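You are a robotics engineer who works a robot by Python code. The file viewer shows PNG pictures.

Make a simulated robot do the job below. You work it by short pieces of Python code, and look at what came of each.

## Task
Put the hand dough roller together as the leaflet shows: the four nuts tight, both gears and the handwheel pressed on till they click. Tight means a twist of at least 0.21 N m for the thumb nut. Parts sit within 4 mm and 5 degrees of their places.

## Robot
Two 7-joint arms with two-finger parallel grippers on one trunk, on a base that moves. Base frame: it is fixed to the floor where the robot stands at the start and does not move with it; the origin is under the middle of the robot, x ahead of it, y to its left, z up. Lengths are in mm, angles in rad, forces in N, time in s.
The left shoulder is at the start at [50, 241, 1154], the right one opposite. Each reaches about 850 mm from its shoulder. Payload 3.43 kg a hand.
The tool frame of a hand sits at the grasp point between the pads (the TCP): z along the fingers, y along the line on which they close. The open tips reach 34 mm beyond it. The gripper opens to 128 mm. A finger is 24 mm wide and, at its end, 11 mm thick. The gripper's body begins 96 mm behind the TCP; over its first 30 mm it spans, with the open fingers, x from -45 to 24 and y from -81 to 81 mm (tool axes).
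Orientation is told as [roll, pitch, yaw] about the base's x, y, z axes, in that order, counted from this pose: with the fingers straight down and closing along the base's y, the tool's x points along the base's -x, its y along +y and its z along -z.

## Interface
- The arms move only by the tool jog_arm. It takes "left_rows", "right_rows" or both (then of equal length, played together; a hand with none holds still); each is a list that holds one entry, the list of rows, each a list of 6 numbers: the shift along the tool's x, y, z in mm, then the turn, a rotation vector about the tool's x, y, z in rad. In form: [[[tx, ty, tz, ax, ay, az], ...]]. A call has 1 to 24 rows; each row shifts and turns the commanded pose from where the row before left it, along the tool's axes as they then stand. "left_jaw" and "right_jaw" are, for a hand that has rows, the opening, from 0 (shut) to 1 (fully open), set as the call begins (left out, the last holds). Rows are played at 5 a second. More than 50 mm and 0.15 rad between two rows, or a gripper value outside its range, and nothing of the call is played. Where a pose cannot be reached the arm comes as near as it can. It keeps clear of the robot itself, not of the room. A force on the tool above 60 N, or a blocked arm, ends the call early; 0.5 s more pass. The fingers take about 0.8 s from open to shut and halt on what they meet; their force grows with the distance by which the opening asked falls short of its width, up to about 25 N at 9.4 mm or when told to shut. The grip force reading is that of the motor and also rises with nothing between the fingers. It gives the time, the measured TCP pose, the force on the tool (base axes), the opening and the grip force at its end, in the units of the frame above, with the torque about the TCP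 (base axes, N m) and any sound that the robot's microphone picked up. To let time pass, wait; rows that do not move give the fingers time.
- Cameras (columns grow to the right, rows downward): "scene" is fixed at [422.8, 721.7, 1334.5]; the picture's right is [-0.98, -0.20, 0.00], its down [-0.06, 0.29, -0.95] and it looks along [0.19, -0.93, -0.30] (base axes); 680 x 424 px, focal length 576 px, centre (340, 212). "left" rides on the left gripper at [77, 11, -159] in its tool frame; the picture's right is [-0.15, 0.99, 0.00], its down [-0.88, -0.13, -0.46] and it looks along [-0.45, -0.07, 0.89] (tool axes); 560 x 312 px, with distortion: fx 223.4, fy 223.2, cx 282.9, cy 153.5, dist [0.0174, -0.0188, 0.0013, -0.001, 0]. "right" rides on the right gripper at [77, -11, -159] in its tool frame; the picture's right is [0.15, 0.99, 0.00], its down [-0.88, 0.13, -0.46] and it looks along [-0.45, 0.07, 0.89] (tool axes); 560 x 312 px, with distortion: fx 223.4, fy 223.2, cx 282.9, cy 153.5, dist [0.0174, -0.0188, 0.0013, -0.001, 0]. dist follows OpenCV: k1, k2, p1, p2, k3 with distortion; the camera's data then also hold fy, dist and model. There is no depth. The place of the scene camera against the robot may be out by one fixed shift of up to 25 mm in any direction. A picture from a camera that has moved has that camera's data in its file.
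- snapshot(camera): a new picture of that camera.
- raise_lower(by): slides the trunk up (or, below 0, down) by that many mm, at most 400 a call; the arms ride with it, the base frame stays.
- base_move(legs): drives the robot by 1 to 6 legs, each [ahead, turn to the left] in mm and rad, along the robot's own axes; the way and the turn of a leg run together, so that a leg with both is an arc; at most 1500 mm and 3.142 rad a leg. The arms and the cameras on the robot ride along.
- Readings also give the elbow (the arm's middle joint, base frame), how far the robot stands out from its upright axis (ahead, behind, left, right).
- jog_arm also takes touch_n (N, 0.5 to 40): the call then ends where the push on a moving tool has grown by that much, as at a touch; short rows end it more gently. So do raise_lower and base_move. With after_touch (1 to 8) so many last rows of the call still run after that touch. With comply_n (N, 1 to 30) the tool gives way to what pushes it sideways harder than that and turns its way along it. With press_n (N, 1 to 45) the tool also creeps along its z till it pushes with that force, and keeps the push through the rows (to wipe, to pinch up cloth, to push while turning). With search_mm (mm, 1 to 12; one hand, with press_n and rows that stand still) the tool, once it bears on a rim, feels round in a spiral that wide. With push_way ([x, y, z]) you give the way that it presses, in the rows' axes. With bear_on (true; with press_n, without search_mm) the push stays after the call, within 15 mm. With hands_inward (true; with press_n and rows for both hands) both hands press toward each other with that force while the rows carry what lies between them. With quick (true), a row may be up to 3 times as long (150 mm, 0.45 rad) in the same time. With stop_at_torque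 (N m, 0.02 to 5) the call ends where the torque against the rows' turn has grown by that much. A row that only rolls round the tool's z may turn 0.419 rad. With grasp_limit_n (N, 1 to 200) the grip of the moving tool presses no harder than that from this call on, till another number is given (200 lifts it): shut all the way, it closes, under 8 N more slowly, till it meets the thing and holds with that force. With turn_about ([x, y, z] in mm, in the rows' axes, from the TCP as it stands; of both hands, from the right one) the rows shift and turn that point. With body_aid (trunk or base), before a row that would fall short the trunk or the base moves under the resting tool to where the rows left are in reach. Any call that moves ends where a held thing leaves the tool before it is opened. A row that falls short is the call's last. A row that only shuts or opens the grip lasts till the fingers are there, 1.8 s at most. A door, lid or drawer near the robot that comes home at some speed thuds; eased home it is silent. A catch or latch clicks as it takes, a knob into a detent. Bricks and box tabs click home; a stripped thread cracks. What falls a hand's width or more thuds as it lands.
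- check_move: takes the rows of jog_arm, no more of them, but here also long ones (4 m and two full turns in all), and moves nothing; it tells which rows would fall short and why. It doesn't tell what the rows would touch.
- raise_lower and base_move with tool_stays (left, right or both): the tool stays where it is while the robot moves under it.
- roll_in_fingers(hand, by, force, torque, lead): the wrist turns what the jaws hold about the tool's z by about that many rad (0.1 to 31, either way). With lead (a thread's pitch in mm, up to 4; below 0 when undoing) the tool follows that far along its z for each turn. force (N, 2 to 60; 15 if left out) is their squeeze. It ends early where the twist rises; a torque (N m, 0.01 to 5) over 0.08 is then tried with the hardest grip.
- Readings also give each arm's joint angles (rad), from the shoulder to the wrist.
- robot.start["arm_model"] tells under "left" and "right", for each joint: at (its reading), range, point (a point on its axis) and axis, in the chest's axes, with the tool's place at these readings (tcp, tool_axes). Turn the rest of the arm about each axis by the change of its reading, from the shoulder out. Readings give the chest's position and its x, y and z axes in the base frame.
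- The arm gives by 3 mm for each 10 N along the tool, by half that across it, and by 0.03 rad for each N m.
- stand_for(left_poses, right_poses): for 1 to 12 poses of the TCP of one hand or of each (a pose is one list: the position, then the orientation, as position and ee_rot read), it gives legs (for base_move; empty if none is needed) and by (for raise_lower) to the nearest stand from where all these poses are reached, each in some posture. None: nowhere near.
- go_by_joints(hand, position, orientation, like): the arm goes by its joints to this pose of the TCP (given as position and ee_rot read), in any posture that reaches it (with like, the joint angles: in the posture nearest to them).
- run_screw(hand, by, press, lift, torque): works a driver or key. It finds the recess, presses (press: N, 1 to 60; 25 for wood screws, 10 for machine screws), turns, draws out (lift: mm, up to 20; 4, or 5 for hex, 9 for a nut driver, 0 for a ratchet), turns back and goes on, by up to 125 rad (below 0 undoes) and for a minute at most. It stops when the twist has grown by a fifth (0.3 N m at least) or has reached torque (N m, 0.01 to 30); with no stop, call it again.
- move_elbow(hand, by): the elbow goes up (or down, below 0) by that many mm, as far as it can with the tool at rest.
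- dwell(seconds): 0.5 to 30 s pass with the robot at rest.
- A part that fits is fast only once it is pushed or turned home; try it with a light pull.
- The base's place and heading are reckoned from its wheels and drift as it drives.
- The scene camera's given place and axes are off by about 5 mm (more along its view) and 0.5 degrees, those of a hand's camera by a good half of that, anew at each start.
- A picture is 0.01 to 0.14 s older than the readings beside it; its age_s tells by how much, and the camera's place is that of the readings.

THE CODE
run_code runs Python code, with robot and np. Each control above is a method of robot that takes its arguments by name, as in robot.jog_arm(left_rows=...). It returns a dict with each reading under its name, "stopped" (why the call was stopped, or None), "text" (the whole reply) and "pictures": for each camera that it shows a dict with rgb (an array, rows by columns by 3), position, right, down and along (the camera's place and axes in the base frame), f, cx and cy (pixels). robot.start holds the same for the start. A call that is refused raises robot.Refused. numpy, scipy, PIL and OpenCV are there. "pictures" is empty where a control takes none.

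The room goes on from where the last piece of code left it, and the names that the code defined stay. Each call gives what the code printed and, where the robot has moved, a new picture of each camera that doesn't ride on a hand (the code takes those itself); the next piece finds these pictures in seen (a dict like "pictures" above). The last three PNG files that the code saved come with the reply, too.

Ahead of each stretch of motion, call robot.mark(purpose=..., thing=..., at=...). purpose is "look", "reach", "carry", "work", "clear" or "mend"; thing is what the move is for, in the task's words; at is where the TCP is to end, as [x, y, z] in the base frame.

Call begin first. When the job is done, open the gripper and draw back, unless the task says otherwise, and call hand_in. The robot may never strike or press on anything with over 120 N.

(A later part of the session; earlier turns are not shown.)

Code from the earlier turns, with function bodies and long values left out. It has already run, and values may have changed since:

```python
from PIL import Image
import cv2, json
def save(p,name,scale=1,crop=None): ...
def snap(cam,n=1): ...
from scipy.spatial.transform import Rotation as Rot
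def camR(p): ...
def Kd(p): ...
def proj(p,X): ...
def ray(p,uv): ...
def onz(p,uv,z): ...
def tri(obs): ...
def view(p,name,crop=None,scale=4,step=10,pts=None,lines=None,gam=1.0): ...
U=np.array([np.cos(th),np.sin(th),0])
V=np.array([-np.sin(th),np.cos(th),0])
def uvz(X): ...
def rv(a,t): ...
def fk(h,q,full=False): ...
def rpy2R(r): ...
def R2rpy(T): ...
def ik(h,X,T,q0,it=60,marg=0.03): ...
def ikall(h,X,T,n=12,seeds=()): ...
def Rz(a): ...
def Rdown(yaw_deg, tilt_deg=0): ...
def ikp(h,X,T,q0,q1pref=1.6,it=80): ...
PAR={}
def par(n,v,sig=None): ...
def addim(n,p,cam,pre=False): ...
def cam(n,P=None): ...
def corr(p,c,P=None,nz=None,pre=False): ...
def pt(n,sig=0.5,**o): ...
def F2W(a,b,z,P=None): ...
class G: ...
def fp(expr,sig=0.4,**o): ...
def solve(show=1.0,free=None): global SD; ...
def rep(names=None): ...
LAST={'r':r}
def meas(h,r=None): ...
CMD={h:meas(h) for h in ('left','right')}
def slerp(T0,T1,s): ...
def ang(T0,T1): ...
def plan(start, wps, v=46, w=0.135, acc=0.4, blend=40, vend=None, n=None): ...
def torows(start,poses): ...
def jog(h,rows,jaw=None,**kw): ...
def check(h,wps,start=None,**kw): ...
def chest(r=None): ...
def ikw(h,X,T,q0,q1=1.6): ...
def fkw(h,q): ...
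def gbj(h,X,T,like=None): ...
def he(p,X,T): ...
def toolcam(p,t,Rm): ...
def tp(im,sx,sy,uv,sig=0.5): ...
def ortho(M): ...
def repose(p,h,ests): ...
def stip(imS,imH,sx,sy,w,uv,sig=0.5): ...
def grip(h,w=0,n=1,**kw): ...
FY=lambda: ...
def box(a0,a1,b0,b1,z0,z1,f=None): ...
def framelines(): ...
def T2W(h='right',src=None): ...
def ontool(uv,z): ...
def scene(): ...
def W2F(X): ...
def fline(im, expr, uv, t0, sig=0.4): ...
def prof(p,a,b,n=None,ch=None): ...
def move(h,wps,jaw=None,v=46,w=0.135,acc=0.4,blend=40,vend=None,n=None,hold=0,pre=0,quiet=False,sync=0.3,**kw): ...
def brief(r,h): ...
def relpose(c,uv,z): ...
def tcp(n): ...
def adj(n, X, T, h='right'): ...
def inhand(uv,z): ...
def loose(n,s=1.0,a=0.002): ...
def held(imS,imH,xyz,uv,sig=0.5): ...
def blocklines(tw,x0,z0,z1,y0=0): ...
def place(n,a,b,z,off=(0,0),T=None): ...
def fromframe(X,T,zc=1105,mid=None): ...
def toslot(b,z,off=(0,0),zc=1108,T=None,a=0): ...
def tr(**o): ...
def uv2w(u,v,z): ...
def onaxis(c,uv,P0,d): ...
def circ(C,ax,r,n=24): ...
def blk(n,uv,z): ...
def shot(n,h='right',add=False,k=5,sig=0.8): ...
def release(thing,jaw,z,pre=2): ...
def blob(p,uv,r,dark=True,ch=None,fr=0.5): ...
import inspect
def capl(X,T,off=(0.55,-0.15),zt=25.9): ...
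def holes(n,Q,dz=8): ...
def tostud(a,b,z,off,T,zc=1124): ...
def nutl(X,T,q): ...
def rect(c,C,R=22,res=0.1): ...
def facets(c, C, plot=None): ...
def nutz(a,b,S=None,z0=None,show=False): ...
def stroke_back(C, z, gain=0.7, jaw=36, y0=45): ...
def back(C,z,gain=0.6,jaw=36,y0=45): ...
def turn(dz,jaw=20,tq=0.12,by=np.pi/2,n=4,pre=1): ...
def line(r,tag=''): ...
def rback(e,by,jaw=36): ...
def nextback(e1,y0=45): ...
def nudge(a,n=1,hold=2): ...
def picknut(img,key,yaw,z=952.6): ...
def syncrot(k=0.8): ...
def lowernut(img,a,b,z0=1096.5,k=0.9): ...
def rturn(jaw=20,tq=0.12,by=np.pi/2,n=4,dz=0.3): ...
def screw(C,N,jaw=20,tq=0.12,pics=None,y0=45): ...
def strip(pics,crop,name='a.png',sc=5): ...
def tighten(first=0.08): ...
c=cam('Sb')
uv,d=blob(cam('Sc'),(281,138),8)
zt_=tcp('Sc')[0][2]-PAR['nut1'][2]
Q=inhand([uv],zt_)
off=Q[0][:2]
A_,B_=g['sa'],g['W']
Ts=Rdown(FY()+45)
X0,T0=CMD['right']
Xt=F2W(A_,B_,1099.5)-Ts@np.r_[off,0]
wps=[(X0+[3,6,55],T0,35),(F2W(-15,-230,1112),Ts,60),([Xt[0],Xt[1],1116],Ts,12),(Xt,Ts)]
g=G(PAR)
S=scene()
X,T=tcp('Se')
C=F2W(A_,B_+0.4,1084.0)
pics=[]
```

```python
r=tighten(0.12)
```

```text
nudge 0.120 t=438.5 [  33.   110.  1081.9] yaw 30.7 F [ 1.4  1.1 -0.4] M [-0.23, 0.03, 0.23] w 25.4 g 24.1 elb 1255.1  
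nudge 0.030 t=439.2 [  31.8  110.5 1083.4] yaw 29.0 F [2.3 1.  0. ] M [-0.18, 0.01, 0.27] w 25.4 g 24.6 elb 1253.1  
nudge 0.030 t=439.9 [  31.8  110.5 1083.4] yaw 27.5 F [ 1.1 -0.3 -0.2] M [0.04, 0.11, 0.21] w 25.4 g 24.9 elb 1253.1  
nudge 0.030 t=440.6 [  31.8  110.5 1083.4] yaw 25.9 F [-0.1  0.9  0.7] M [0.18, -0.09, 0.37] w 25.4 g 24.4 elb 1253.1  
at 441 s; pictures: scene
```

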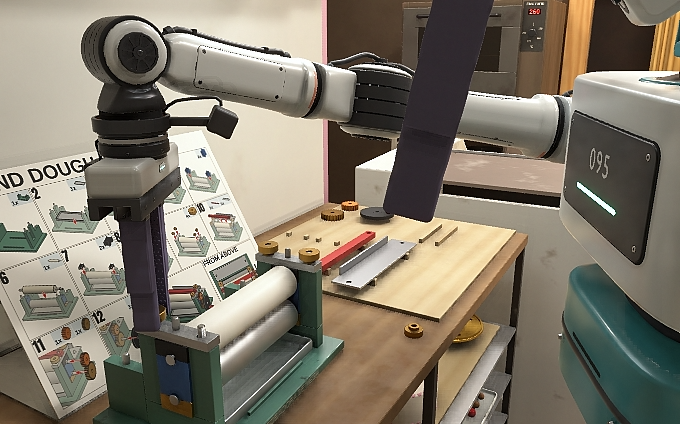

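```python
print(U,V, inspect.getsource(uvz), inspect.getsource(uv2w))
def handpts(w):
    def bx(x0,x1,y0,y1,z0,z1,s=8):
        xs,ys,zs=[np.linspace(a,b,max(2,int(abs(b-a)/s)+1)) for a,b in ((x0,x1),(y0,y1),(z0,z1))]
        P=np.stack(np.meshgrid(xs,ys,zs),-1).reshape(-1,3)
        m=(P[:,0]==xs[0])|(P[:,0]==xs[-1])|(P[:,1]==ys[0])|(P[:,1]==ys[-1])|(P[:,2]==zs[0])|(P[:,2]==zs[-1]); return P[m]
    d={}
    d['finger']=np.vstack([bx(-12,12,s*w/2,s*(w/2+11),-12,34.4,3) for s in(-1,1)]+[bx(-13,13,s*w/2,s*(w/2+19),-96,-12,6) for s in(-1,1)])
    d['body']=np.vstack([bx(-45,24,-81,81,-126,-96),bx(-50,30,-72,72,-165,-126)])
    t=np.linspace(0,2*np.pi,24); d['wrist']=np.vstack([np.c_[45*np.cos(t),45*np.sin(t),t*0+z] for z in range(-280,-160,15)])
    u=np.random.RandomState(0).randn(200,3); d['cam']=np.array([80,-11,-162.])+30*u/np.linalg.norm(u,axis=1)[:,None]
    return d
def obox(C,yaw,h): return (np.array(C,float),Rz(np.radians(yaw)),np.array(h,float))
def fbox(a0,a1,b0,b1,z0,z1): return obox(F2W((a0+a1)/2,(b0+b1)/2,(z0+z1)/2),FY(),[(a1-a0)/2,(b1-b0)/2,(z1-z0)/2])
BY=-18.4
def obstacles():
    O={'table':obox([650,0,860],BY,[300,600,50]),'base':fbox(-70,109,-140,140,910,923),'rollers':fbox(-23,23,-95,95,948,1039),
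       'shaftL':fbox(-5,4,-165.5,-118,966.5,975.5),'shaftU':fbox(-4.5,4.5,-144.5,-118,1012.5,1021.5)}
    for s,n in((-1,'R'),(1,'L')):
        O['post'+n]=fbox(-47,47,s*110-8,s*110+8,923,1035); O['cap'+n]=fbox(-47,47,s*110-14,s*110+14,1035,1059); O['wall'+n]=fbox(47,106,s*110-8,s*110+8,923,996)
    c=(PAR['boardNR']+PAR['boardNL'])/2+np.r_[U[:2]*215,0]; O['board']=obox([c[0],c[1],912],BY,[215,240,5.3])
    c=(PAR['plateHR']+PAR['plateHL'])/2; O['plate']=obox([c[0],c[1],925],BY,[29,122,8]); c=(PAR['lipL']+PAR['lipR'])/2; O['lip']=obox([c[0],c[1],940],BY,[2,95,8.5])
    c=(PAR['redHR']+PAR['redHL'])/2; O['bar']=obox([c[0],c[1],929],BY,[10,122,12.3])
    return O
def clear(poses,w,O=None,skip=(),lim=25,parts=None):
    O=obstacles() if O is None else O; H=handpts(w); out={}
    for i,(X,T) in enumerate(poses):
        for hn,P in H.items():
            if parts and hn not in parts: continue
            Wp=P@T.T+X
            for on,(C,R,h) in O.items():
                if on in skip: continue
                q=np.abs((Wp-C)@R)-h; d=(np.linalg.norm(np.maximum(q,0),axis=1)+np.minimum(q.max(1),0)).min()
                if d<lim and d<out.get((hn,on),(1e9,))[0]: out[(hn,on)]=(round(float(d),1),i)
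    print('clear:',dict(sorted(out.items(),key=lambda kv:kv[1][0])),'of',len(poses))
NF=PAR['nutF']; ZT=910.0
def flipposes(yaw,t1=66,t2=56,s=3.5,h=0.3):
    d=np.array([np.cos(np.radians(yaw)),np.sin(np.radians(yaw)),0]); T1=Rdown(yaw-180,-t1); T2=Rdown(yaw,t2)
    Cc=np.array([NF[0],NF[1],ZT+h])+s*d; X1=Cc-T1@np.array([-12,0,34.4])
    wc=T1.T@(np.array([NF[0],NF[1],ZT+4.5])-X1)
    return X1,T1,T2,wc
q=np.array(LAST['r']['right_joint angles'])
for yaw in (70,80,90):
    X1,T1,T2,wc=flipposes(yaw); print(yaw,X1,wc)
    for T in (T1,T2):
        for q1 in (1.0,1.6):
            qq,e,a,P=ikw('right',X1,T,np.array([1.6,1.3,-1.5,2.0,1.6,-0.6,2.5 if T is T1 else -0.5]),q1); print('   ',q1,qq,round(e,1),P[3].round(0))
    clear([(X1,T1)],36)
```

```text
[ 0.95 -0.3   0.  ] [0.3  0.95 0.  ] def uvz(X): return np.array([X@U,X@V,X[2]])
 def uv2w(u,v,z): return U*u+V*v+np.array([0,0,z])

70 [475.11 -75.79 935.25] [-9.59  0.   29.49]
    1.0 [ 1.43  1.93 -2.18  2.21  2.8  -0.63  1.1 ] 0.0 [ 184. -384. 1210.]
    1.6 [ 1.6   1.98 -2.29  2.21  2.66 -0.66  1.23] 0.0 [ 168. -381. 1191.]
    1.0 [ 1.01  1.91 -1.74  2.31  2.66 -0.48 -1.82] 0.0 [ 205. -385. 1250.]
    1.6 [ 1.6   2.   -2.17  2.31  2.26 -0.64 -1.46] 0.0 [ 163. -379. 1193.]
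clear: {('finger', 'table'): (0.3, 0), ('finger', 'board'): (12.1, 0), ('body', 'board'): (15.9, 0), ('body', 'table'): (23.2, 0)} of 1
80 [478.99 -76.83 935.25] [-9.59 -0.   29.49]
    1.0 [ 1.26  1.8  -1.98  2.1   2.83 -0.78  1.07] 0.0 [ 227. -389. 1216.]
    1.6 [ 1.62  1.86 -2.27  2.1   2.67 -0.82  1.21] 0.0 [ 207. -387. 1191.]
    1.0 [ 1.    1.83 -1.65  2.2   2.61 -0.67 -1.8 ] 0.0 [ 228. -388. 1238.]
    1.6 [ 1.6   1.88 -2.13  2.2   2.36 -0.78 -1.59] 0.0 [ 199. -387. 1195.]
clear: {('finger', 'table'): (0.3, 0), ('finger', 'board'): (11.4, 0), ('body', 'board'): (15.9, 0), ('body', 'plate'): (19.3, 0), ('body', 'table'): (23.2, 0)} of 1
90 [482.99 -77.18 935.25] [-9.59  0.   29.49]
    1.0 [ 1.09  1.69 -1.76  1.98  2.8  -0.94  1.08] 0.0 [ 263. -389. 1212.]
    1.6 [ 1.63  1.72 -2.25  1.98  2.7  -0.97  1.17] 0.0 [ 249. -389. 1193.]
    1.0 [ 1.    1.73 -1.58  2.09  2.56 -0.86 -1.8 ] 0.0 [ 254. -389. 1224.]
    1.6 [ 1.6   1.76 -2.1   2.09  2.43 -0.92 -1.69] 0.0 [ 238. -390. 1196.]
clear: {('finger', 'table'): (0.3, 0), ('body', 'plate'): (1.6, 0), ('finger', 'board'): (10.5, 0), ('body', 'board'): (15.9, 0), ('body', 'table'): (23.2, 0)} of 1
at 441 s; pictures: none, as the robot has not moved
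```

```python
X,T=meas('right'); CMD['right']=(X,T@Rot.from_rotvec([0,0,0.010]).as_matrix()); X0,T0=CMD['right']
yawF=79
X1,T1,T2,wc=flipposes(yawF)
Xp=X1-28*T1[:,2]+[0,0,14]
wps=[(X0+[0,0,35],T0,15),(F2W(-110,-20,1105),slerp(T0,T1,0.35),60),(Xp-15*T1[:,2]+[0,0,45],T1,30),(Xp,T1)]
ps=plan(CMD['right'],wps,v=48,w=0.14); clear(ps[2:],38); check('right',wps,v=48,w=0.14)
def simq(ps,q,q1=None):
    out=[]
    for X,T in ps:
        q,e,a,P=ikw('right',X,T,q,q[0] if q1 is None else q1); out.append(np.r_[q,e])
    return np.array(out)
print(simq(ps,np.array(LAST['r']['right_joint angles']),1.5)[::3].round(2))
```

```text
clear: {('finger', 'capL'): (22.6, 0)} of 17
19 rows: every row is in reach
[[ 1.7  -0.13 -1.24  0.61  1.39 -1.85  0.68  0.  ]
 [ 1.64  0.25 -1.22  1.25  1.71 -1.84  1.27  0.  ]
 [ 1.5   0.65 -1.14  1.8   1.93 -1.62  1.76  0.  ]
 [ 1.5   1.14 -1.32  2.08  2.15 -1.27  1.8   0.  ]
 [ 1.5   1.59 -1.55  2.2   2.37 -1.06  1.65  0.  ]
 [ 1.5   1.95 -1.81  2.18  2.59 -1.03  1.46  0.  ]
 [ 1.52  1.95 -2.09  2.1   2.67 -0.93  1.26  0.  ]]
at 441 s; pictures: scene
```

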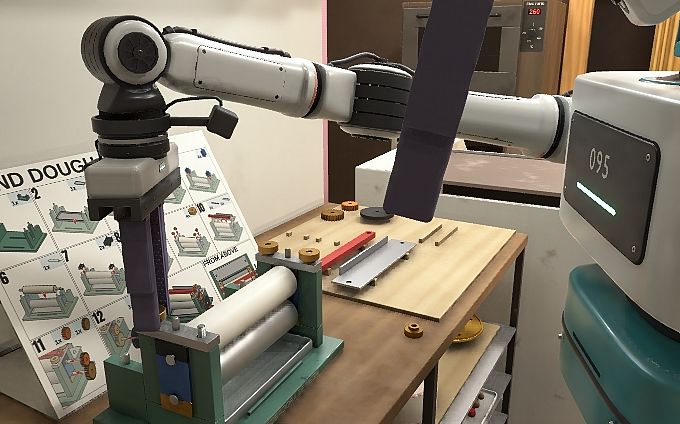

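```python
r=release('thumb nut',38,1108,pre=1); X0,T0=CMD['right']
robot.mark(purpose='mend',thing='fallen thumb nut',at=[float(x) for x in X1])
wps=[(F2W(15,100,1122),T0,12),(F2W(-110,-20,1108),slerp(T0,T1,0.35),60),(Xp-15*T1[:,2]+[0,0,45],T1,30),(Xp,T1)]
clear(plan(CMD['right'],wps,v=42,w=0.12),38)
r=move('right',wps,v=42,w=0.12,sync=0)
shot('Sf',add=True); c=cam('Sf'); S=scene()
def nutF_l(C,z0=ZT): return [[np.array([C[0]+rr*np.cos(t),C[1]+rr*np.sin(t),z0+dz]) for t in np.linspace(0,2*np.pi,25)] for rr,dz in [(13.5,0),(13.5,9),(8,13.5)]]
view(c,'a.png',crop=(230,70,340,170),scale=9,lines=nutF_l(NF))
X,T=tcp('Sf')
def fingl(X,T,w): return [[X+T@np.array([x,s*(w/2+o),z]) for x,z in [(-12,-10),(-12,34.4),(12,34.4),(12,-10)]] for s in (-1,1) for o in (0,11)]
view(S,'b.png',crop=(370,270,460,350),scale=11,lines=nutF_l(NF)+fingl(X,T,38))
view(S,'c.png',crop=(115,295,225,360),scale=9,step=0)
```

```text
clear: {('finger', 'capL'): (22.2, 0)} of 22
t=447.0 right pos [ 472.6 -101.4  960.2] F-frame [-141.28 -270.29  960.2 ] rpy [   0.4    66.06 -100.73] err [-1.12  0.47 -0.44] [ 0.03 -0.17 -0.09]
   F [ 0.4  0.  -0.4] M [-0.01 -0.01 -0.02] w 38.4 g 0.1 q [ 1.26  1.92 -1.89  2.12  2.8  -0.89  1.15] elbow z 1224.8 chest z 1202.4
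Sf est-cmd [-1.88  0.08 -0.81] [ 0.01 -0.15 -0.07]
at 447 s; pictures: scene, a.png, b.png, c.png
```

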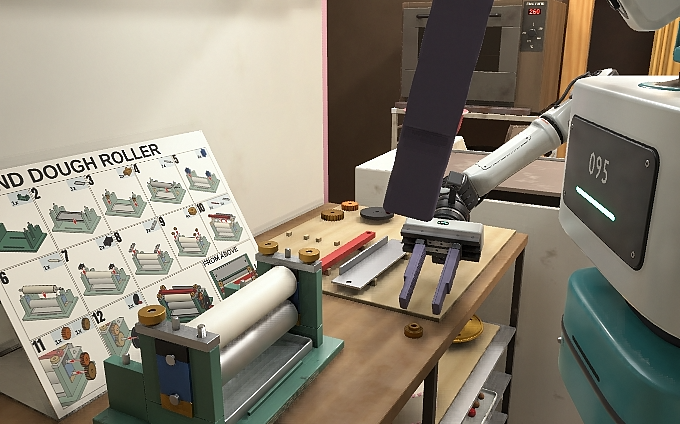

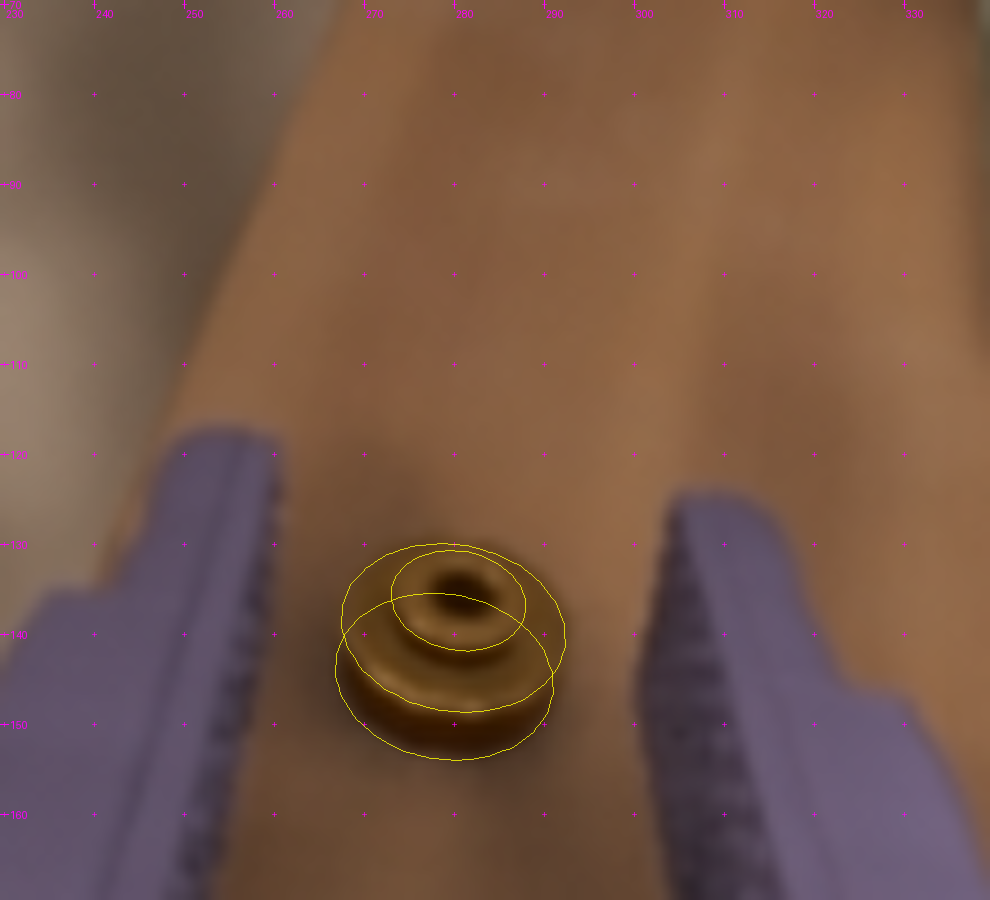

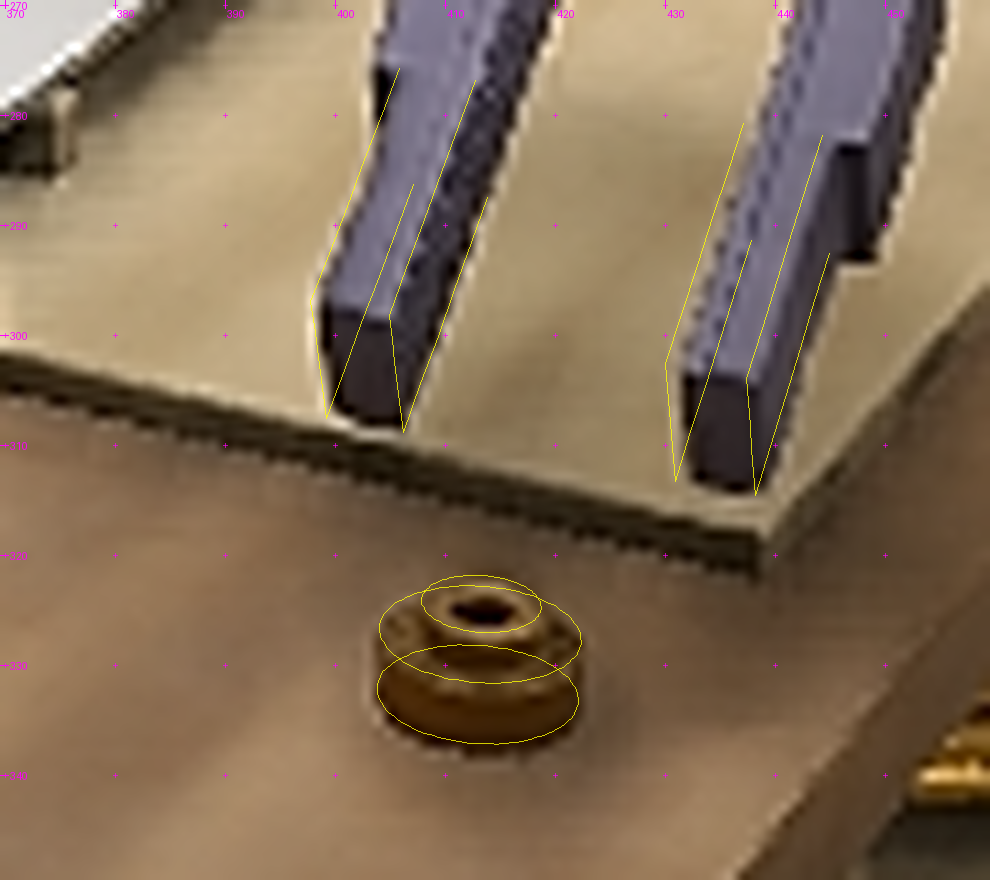

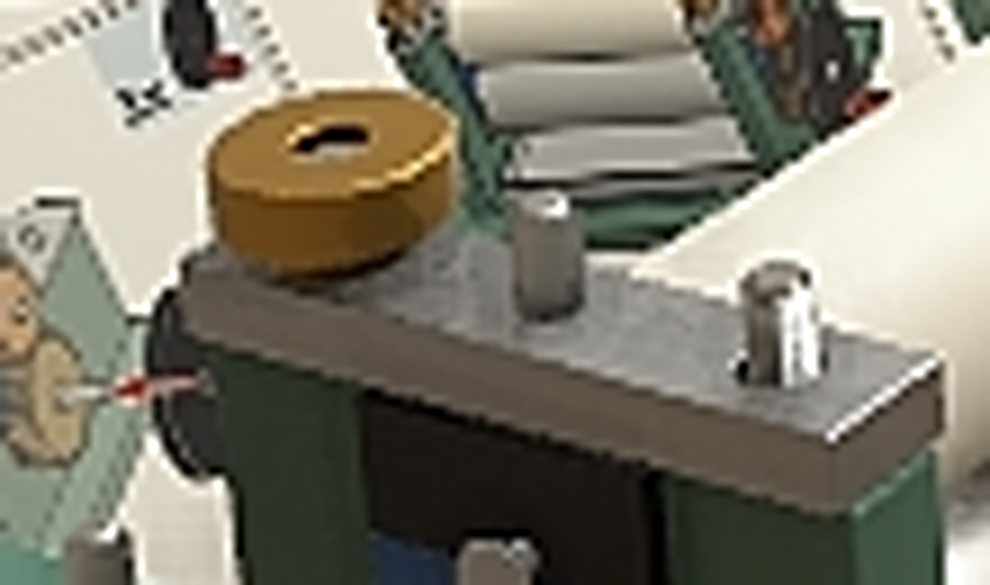

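```python
pt('nutF',0.4,Sf=(280.9,135.7)); solve(1.5); NF=PAR['nutF']; print(NF,PAR['n_Sf'])
ZT=909.3
X1,T1,T2,wc=flipposes(yawF,s=4.0,h=0.0)
Xt,Tt=adj('Sf',X1,T1); print(Xt-CMD['right'][0])
r=move('right',[(Xt+[0,0,9],Tt,5),(Xt+[0,0,-2.5],Tt)],v=3.5,vend=0.3,sync=0,touch_n=3)
shot('Sg',add=True); c=cam('Sg'); S=scene(); X,T=tcp('Sg')
print('corner',X+T@np.array([-12,0,34.4]),'nut in tool',T.T@(np.r_[NF[:2],ZT+4.5]-X))
view(c,'a.png',crop=(240,100,330,180),scale=11,lines=nutF_l(NF,ZT))
view(S,'b.png',crop=(380,290,450,350),scale=14,lines=nutF_l(NF,ZT)+fingl(X,T,38))
```

```text
rms 0.27901649803412637
[483.18 -53.7  922.89] [-0.27 -0.28 -0.33 -0.    0.    0.  ]
[  6.93  26.26 -25.41]
t=450.6 right pos [479.7 -74.1 934.6] F-frame [-141.38 -242.09  934.6 ] rpy [   0.34   65.78 -100.78] err [0.56 1.45 0.  ] [-0.25 -0.23 -0.16]
   F [-0.5 -0.8  0.7] M [0.01 0.02 0.01] w 38.4 g 0.0 q [ 1.25  1.81 -1.96  2.12  2.83 -0.76  1.08] elbow z 1210.7 chest z 1202.4
   >> stopped in row 15 (right hand): the force on the tool changed by as much as was asked; the commanded pose now lies on the row's line, as far along as the tool got
Sg est-cmd [ 0.06  0.72 -0.36] [-0.14 -0.21 -0.16]
corner [484.32 -48.98 909.3 ] nut in tool [-9.88 -0.21 28.13]
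at 451 s; pictures: scene, a.png, b.png
```

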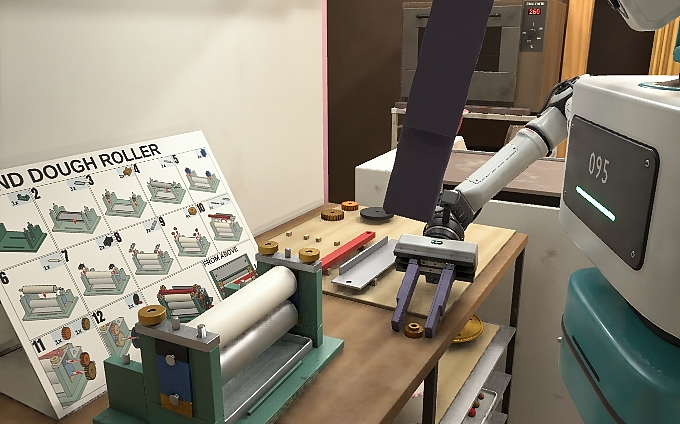

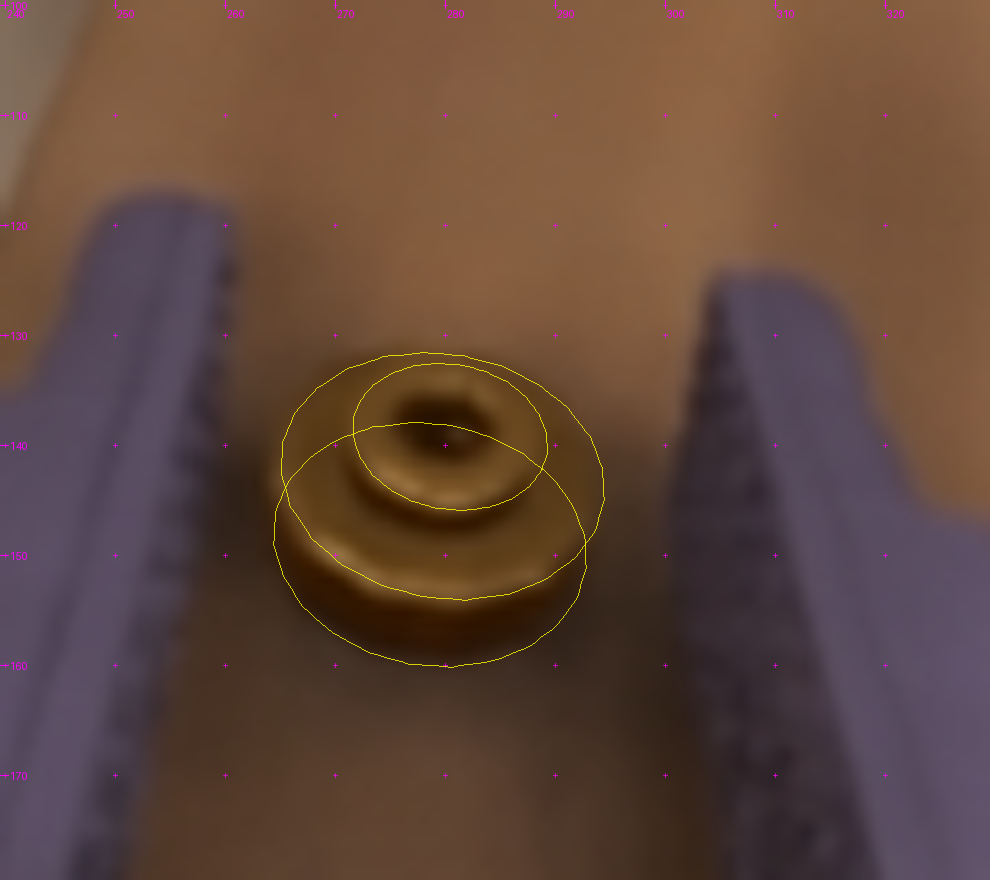

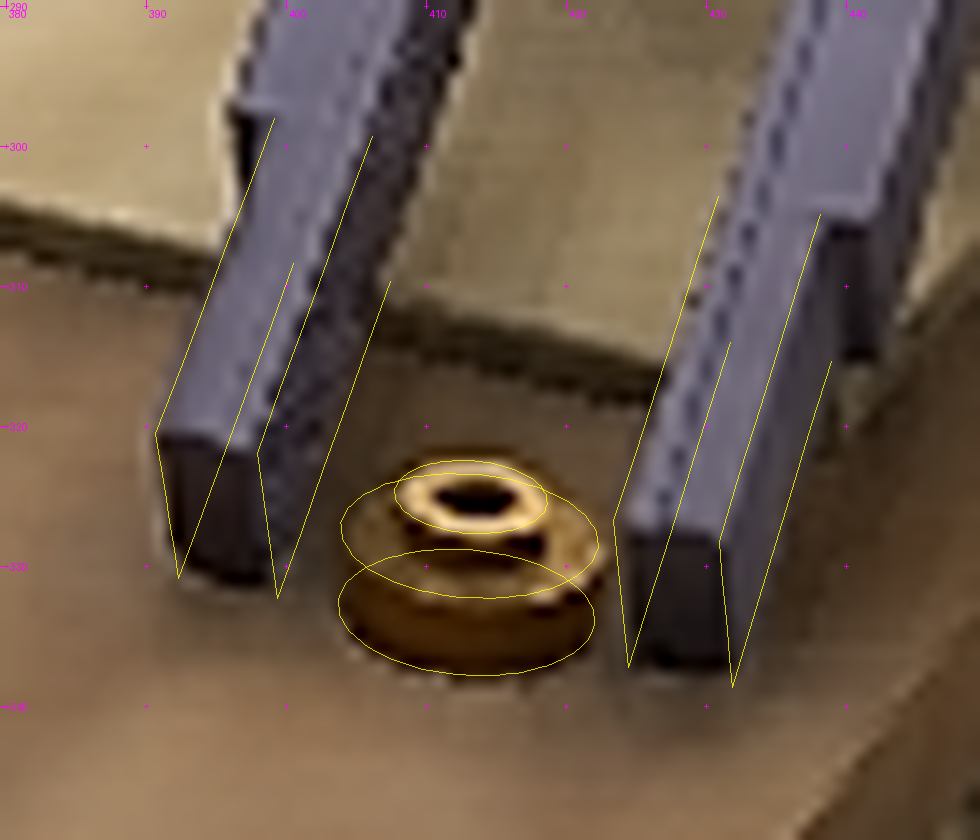

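```python
r=grip('right',0,grasp_limit_n=12); p0=snap('right',4)
X0,T0=CMD['right']
r=move('right',[(X0+[0,0,7],T0)],v=4,sync=0,hold=4); p1=snap('right',4); S=scene()
for p in (p0,p1): print(blob(p,(280,138.5),7))
Image.fromarray(np.hstack([cv2.resize(p['rgb'][110:175,250:315],None,fx=9,fy=9,interpolation=cv2.INTER_CUBIC) for p in (p0,p1)])).save('a.png')
view(S,'b.png',crop=(380,290,450,350),scale=14)
```

```text
t=451.9 right pos [479.6 -74.1 934.8] F-frame [-141.47 -242.11  934.8 ] rpy [  -0.92   65.66 -101.93] err [0.41 0.88 0.49] [-0.26  0.3  -0.15]
   F [-0.4  0.3  0.4] M [0.02 0.04 0.  ] w 25.6 g 9.9 q [ 1.24  1.81 -1.95  2.12  2.83 -0.76  1.1 ] elbow z 1211.7 chest z 1202.5
t=453.6 right pos [479.  -75.7 941.6] F-frame [-141.65 -243.81  941.6 ] rpy [  -0.92   65.66 -101.93] err [-0.19 -0.72  0.29] [-0.26  0.3  -0.15]
   F [-0.1  0.7 -0.2] M [-0.03 -0.01  0.  ] w 25.6 g 12.4 q [ 1.24  1.83 -1.93  2.13  2.81 -0.77  1.12] elbow z 1217.6 chest z 1202.5
(array([280.72, 139.37]), np.float64(7.72162033227491))
(array([280.73, 139.36]), np.float64(7.703564071609353))
at 454 s; pictures: scene, a.png, b.png
```

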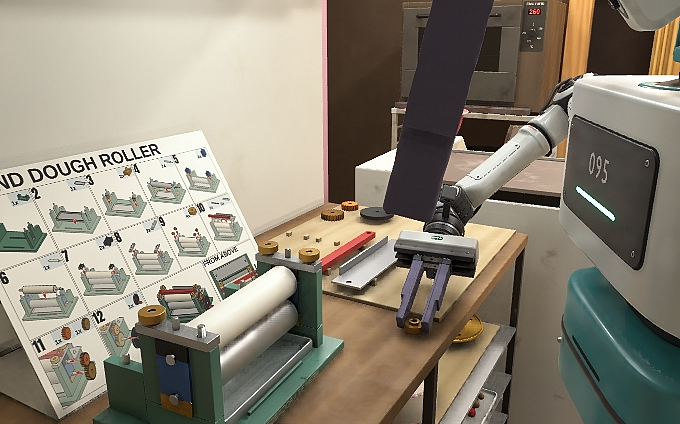

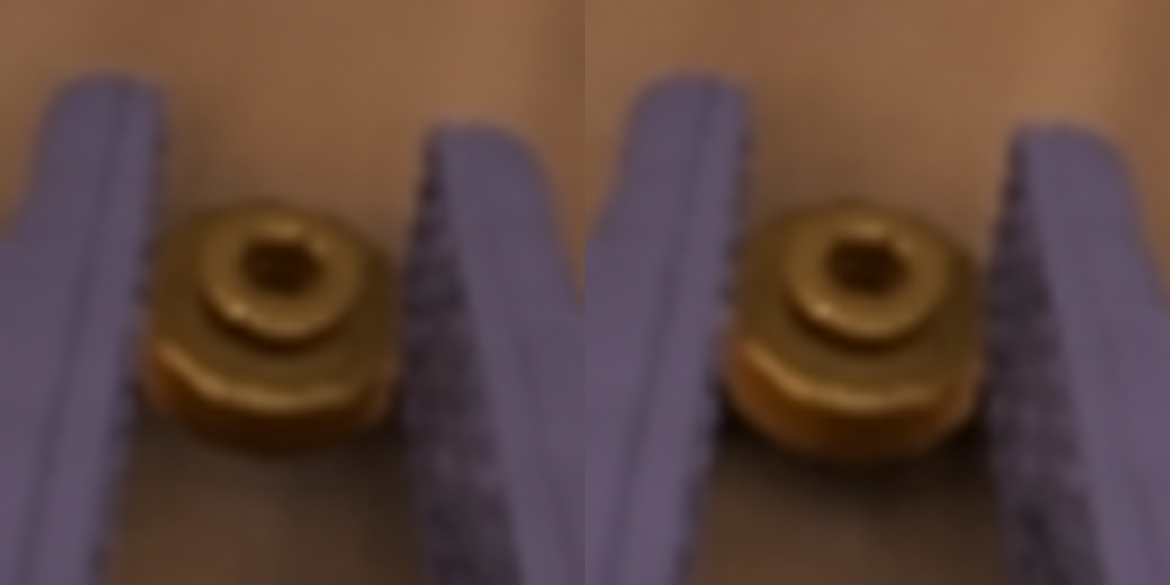

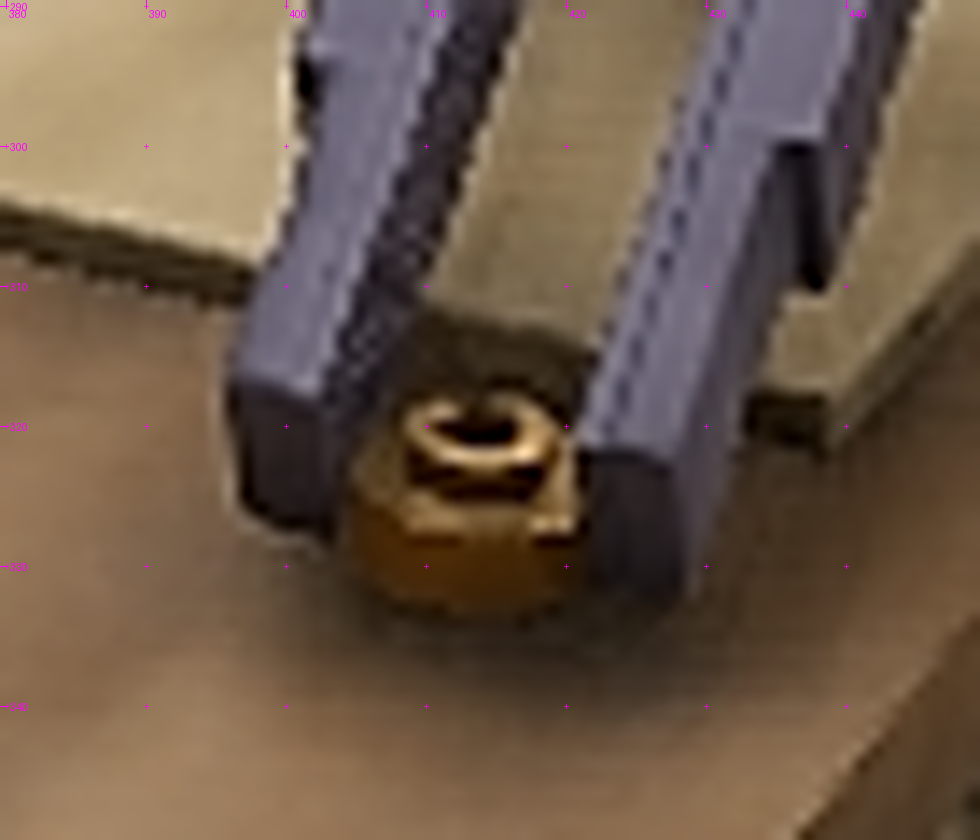

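```python
syncrot(0.7); X0,T0=CMD['right']
Ta=Rdown(yawF-180,-56); Tb=Rdown(yawF,56)
Nset=np.array([518,-42,0.]); wcT=np.array([-9.9,-0.2,28.1])
Xb=np.array([Nset[0],Nset[1],0])-Tb@wcT; Xb[2]=ZT-(Tb@np.array([12,0,34.4]))[2]     # lowest finger corner on the table
Xr=Xb+[0,0,36]
p1=plan((X0,T0),[(X0+[4,2,16],slerp(T0,Ta,0.3),10),(Xr*0.6+(X0+[0,0,30])*0.4,Ta)],v=14,w=0.07,vend=0.8)
pr=np.array([0.5,0.9]+[1]*9+[0.8,0.4]); pr=np.cumsum(pr)/pr.sum(); Xa=p1[-1][0]
p2=[(Xa+(Xr-Xa)*min(1,s*1.6),Ta@Rot.from_rotvec([0,0,-np.pi*s]).as_matrix()) for s in pr]
p3=plan(p2[-1],[(Xb+[0,0,9],Tb)],v=12,acc=0.6)
ps=p1+p2+p3; print(len(ps),Xb,ang(p2[-1][1],Tb)); clear(ps,26); clear([(Xb,Tb)],32)
rows=torows(CMD['right'],ps); print(np.abs(np.array(rows)).max(0)); print(robot.check_move(right_rows=[rows])['text'])
print(simq(ps,np.array(LAST['r']['right_joint angles']),1.25)[::3].round(2))
```

```text
21 [512.3  -70.26 938.48] 1.1650548622914823e-16
clear: {('finger', 'table'): (8.3, 20), ('finger', 'board'): (22.5, 0), ('body', 'plate'): (24.6, 0), ('cam', 'board'): (24.6, 20)} of 21
clear: {('finger', 'table'): (-0.7, 0), ('cam', 'board'): (15.6, 0), ('cam', 'table'): (22.9, 0), ('finger', 'board'): (24.1, 0)} of 1
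[10.7   7.86  5.39  0.    0.07  0.27]
every row is in reach
[[ 1.37  1.85 -2.01  2.15  2.73 -0.78  1.22  0.  ]
 [ 1.25  1.85 -1.68  2.23  2.48 -0.77  1.62  0.  ]
 [ 1.25  1.84 -1.68  2.22  2.48 -0.77  0.97  0.  ]
 [ 1.25  1.82 -1.67  2.21  2.48 -0.77  0.17  0.  ]
 [ 1.25  1.81 -1.66  2.2   2.48 -0.77 -0.63  0.  ]
 [ 1.25  1.81 -1.66  2.2   2.48 -0.77 -1.39  0.  ]
 [ 1.25  1.79 -1.71  2.19  2.48 -0.74 -1.54  0.  ]]
at 454 s; pictures: scene
```

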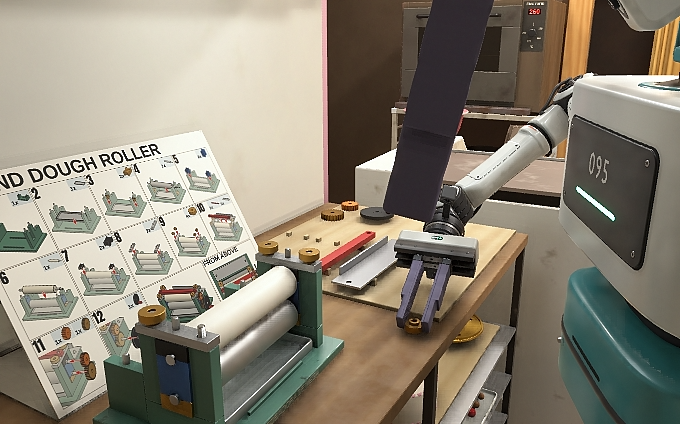

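```python
robot.mark(purpose='mend',thing='fallen thumb nut',at=[float(x) for x in Xb])
r=jog('right',rows); CMD['right']=ps[-1]; brief(r,'right')
shot('Sh',add=True); c=cam('Sh'); S=scene(); X,T=tcp('Sh'); print(blob(c,(280,138.5),7))
view(c,'a.png',crop=(240,100,330,180),scale=10)
view(S,'b.png',crop=(330,230,470,360),scale=7,lines=fingl(X,T,25.6))
```

```text
t=458.1 right pos [513.9 -70.2 947.5] F-frame [-109.3  -229.61  947.5 ] rpy [  0.06 -56.49  78.72] err [1.6  0.06 0.02] [ 0.49 -0.06 -0.23]
   F [-0.7 -0.2 -1.1] M [ 0.   -0.03  0.01] w 25.6 g 12.5 q [ 1.61  1.81 -2.05  2.17  2.39 -0.78 -1.49] elbow z 1189.4 chest z 1200.1
Sh est-cmd [ 0.39 -0.55 -0.16] [ 0.44 -0.08 -0.26]
(array([279.9 , 138.45]), np.float64(12.059346136927132))
at 458 s; pictures: scene, a.png, b.png
```

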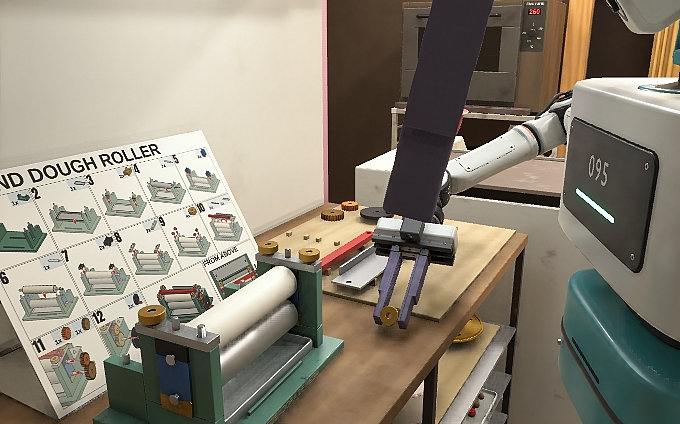

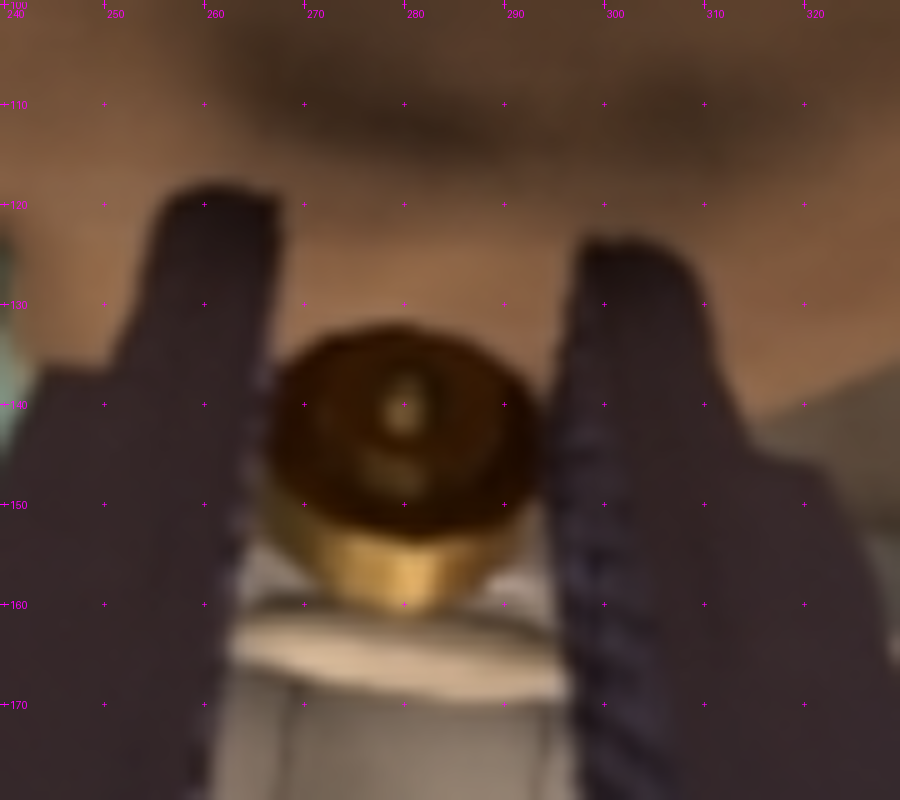

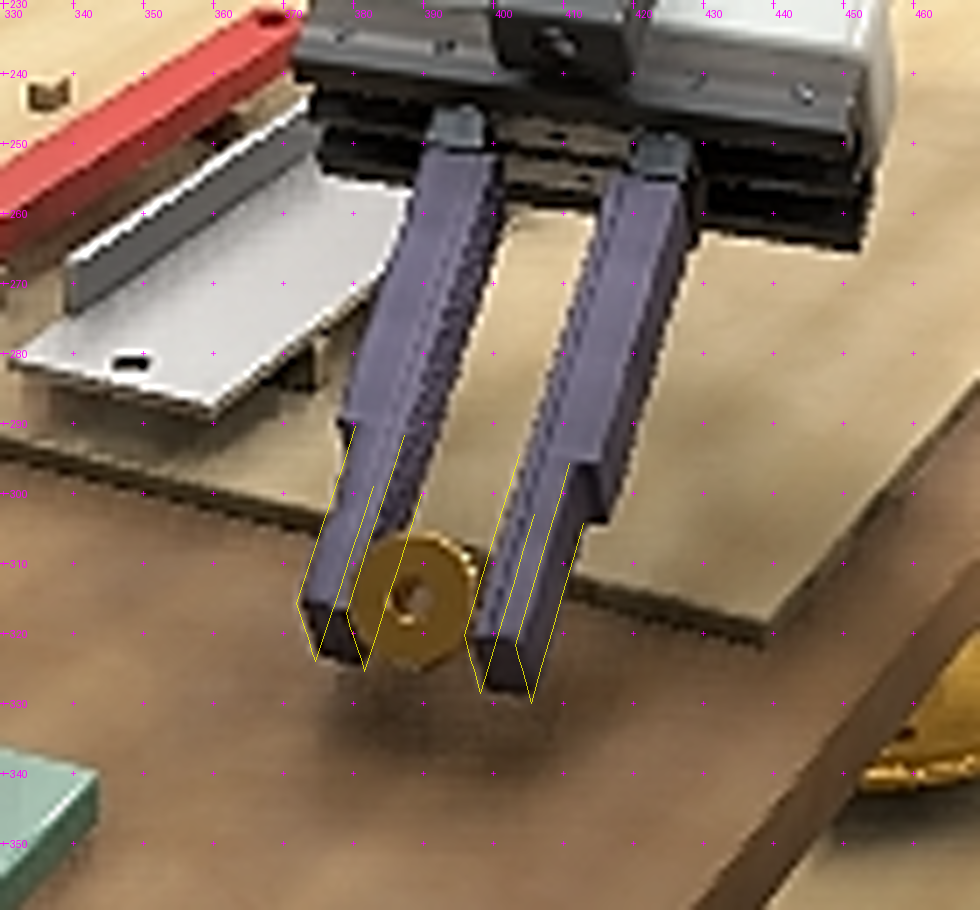

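```python
X0,T0=CMD['right']
r=move('right',[(X0+[0,0,-10.5],T0)],v=3,vend=0.4,sync=0,touch_n=3)
r=jog('right',[[0.]*6]*3,30.5,grasp_limit_n=200); brief(r,'right')
shot('Si',add=True); c=cam('Si'); S=scene(); X,T=tcp('Si')
view(c,'a.png',crop=(240,90,330,170),scale=10)
view(S,'b.png',crop=(355,290,425,350),scale=14)
```

```text
t=460.1 right pos [512.9 -70.7 936.7] F-frame [-110.14 -230.35  936.7 ] rpy [  0.   -56.44  78.61] err [ 0.29  0.01 -0.16] [ 0.43 -0.08 -0.39]
   F [ 0.4  0.4 -0.1] M [-0.02  0.   -0.03] w 25.6 g 12.6 q [ 1.6   1.79 -2.08  2.15  2.4  -0.75 -1.53] elbow z 1190.7 chest z 1200.0
   >> stopped in row 6 (right hand): the force on the tool changed by as much as was asked; the commanded pose now lies on the row's line, as far along as the tool got
t=461.2 right pos [513.2 -70.7 936.8] F-frame [-109.85 -230.27  936.8 ] rpy [ -0.06 -56.49  79.18] err [ 0.59  0.01 -0.06] [ 0.48 -0.12  0.14]
   F [ 1.  -0.6  0.8] M [0.01 0.03 0.04] w 30.8 g 0.2 q [ 1.6   1.78 -2.08  2.15  2.41 -0.76 -1.54] elbow z 1188.7 chest z 1200.1
Si est-cmd [ 0.39 -0.43  1.57] [ 0.42 -0.08  0.14]
at 461 s; pictures: scene, a.png, b.png
```

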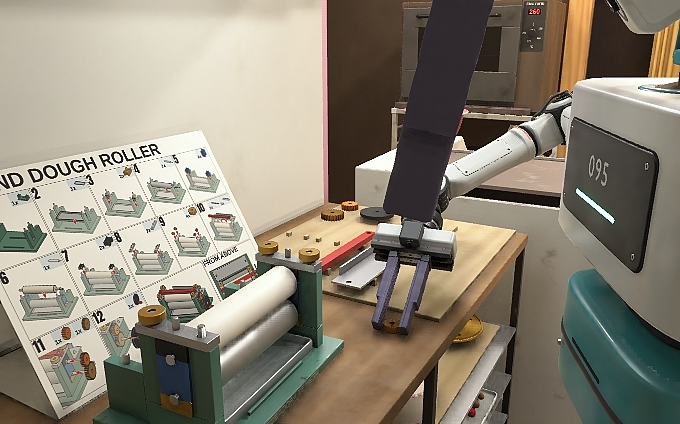

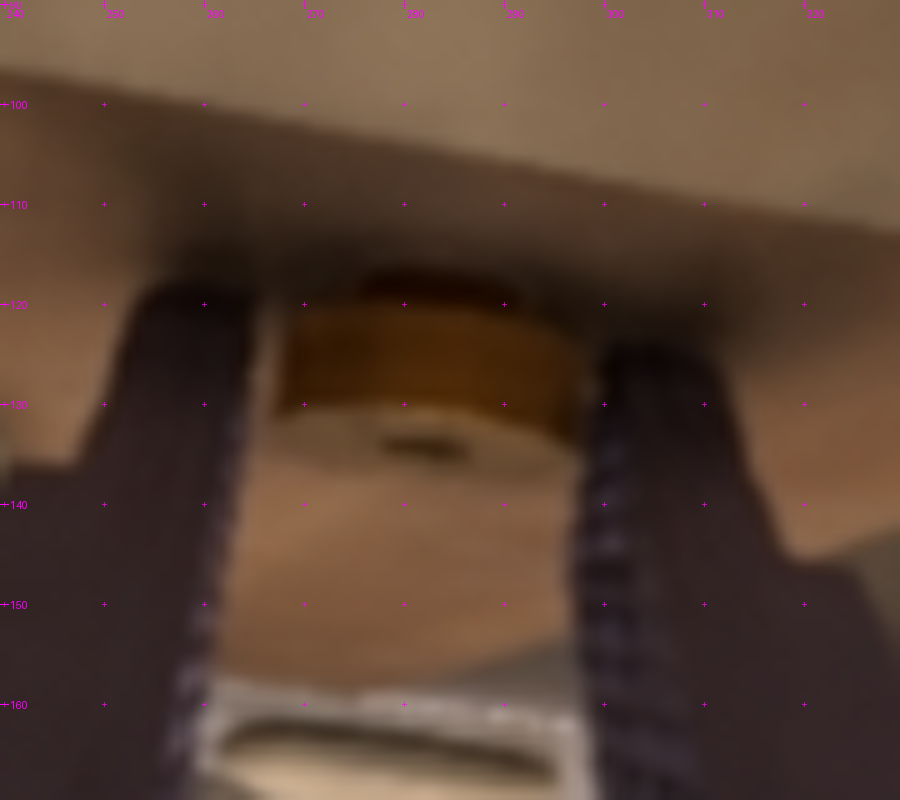

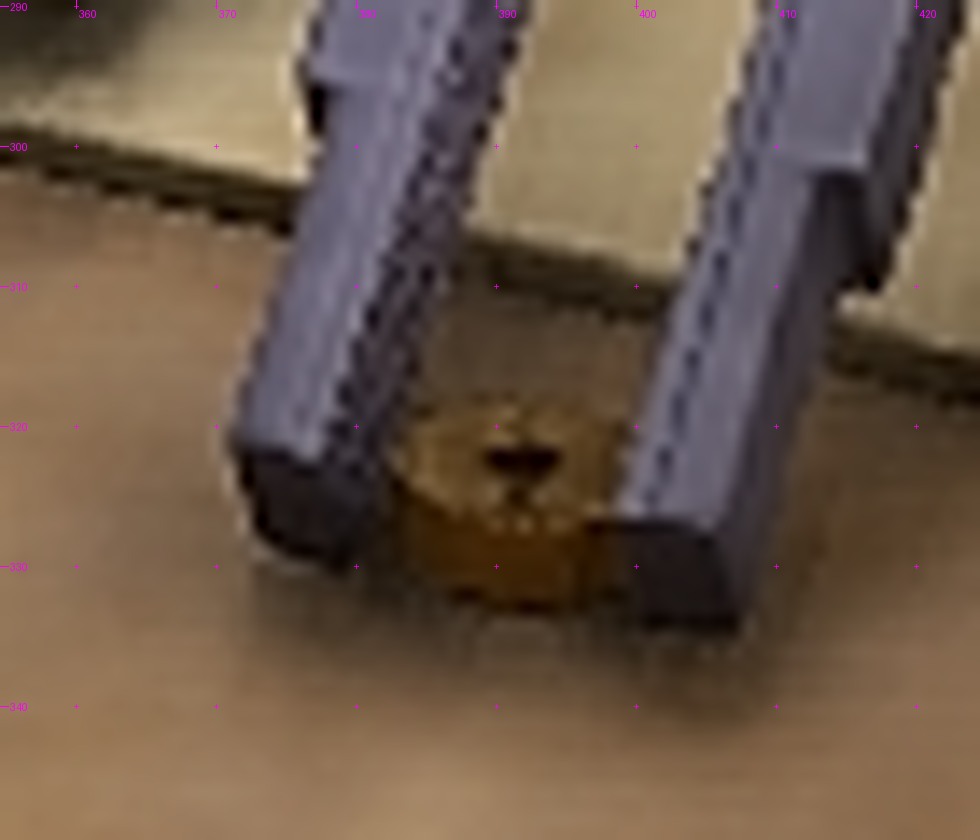

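```python
pt('nutG',0.5,S=(391.7,322.4),Si=(282,134.2)); solve(1.5); NG=PAR['nutG']; print(NG)
X0,T0=CMD['right']; Tn=Rdown(49); Xh=np.array([NG[0],NG[1],NG[2]+46])
robot.mark(purpose='reach',thing='thumb nut',at=[float(NG[0]),float(NG[1]),float(NG[2]+22.5)])
wps=[(X0+[0,0,26],T0,14),(Xh+[0,-3,4],Rdown(70,15),20),(Xh,Tn)]
ps=plan(CMD['right'],wps,v=25,w=0.135); clear(ps,38); check('right',wps,v=25,w=0.135)
O={'nut':obox(NG-[0,0,7],yawF,[13,13,7])}; clear(ps,38,O)
r=move('right',wps,jaw=38,v=25,w=0.135,sync=0)
shot('Sj',add=True); c=cam('Sj')
view(c,'a.png',crop=(220,80,340,180),scale=8,pts=[NG]); facets(c,NG)
```

```text
rms 0.2783214427992965
[515.29 -56.14 922.55]
clear: {('finger', 'table'): (6.5, 0), ('cam', 'board'): (22.9, 0)} of 12
12 rows: every row is in reach
clear: {('finger', 'nut'): (5.5, 0)} of 12
t=464.0 right pos [515.  -54.5 968.5] F-frame [-112.23 -214.15  968.5 ] rpy [ 0.06 -0.23 49.16] err [-0.29  1.64 -0.05] [ 0.21 -0.11  0.16]
   F [-0.4  0.   0.2] M [-0.03 -0.02 -0.03] w 38.7 g 0.1 q [ 1.61  1.18 -1.63  2.35  1.57 -1.54  0.43] elbow z 1209.7 chest z 1209.4
Sj est-cmd [-0.28  0.91 -0.28] [ 0.23 -0.09  0.13]
r 13.56 centre -0.25 0.25 amp 0.08 flats normal 26.6
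at 464 s; pictures: scene, a.png
```

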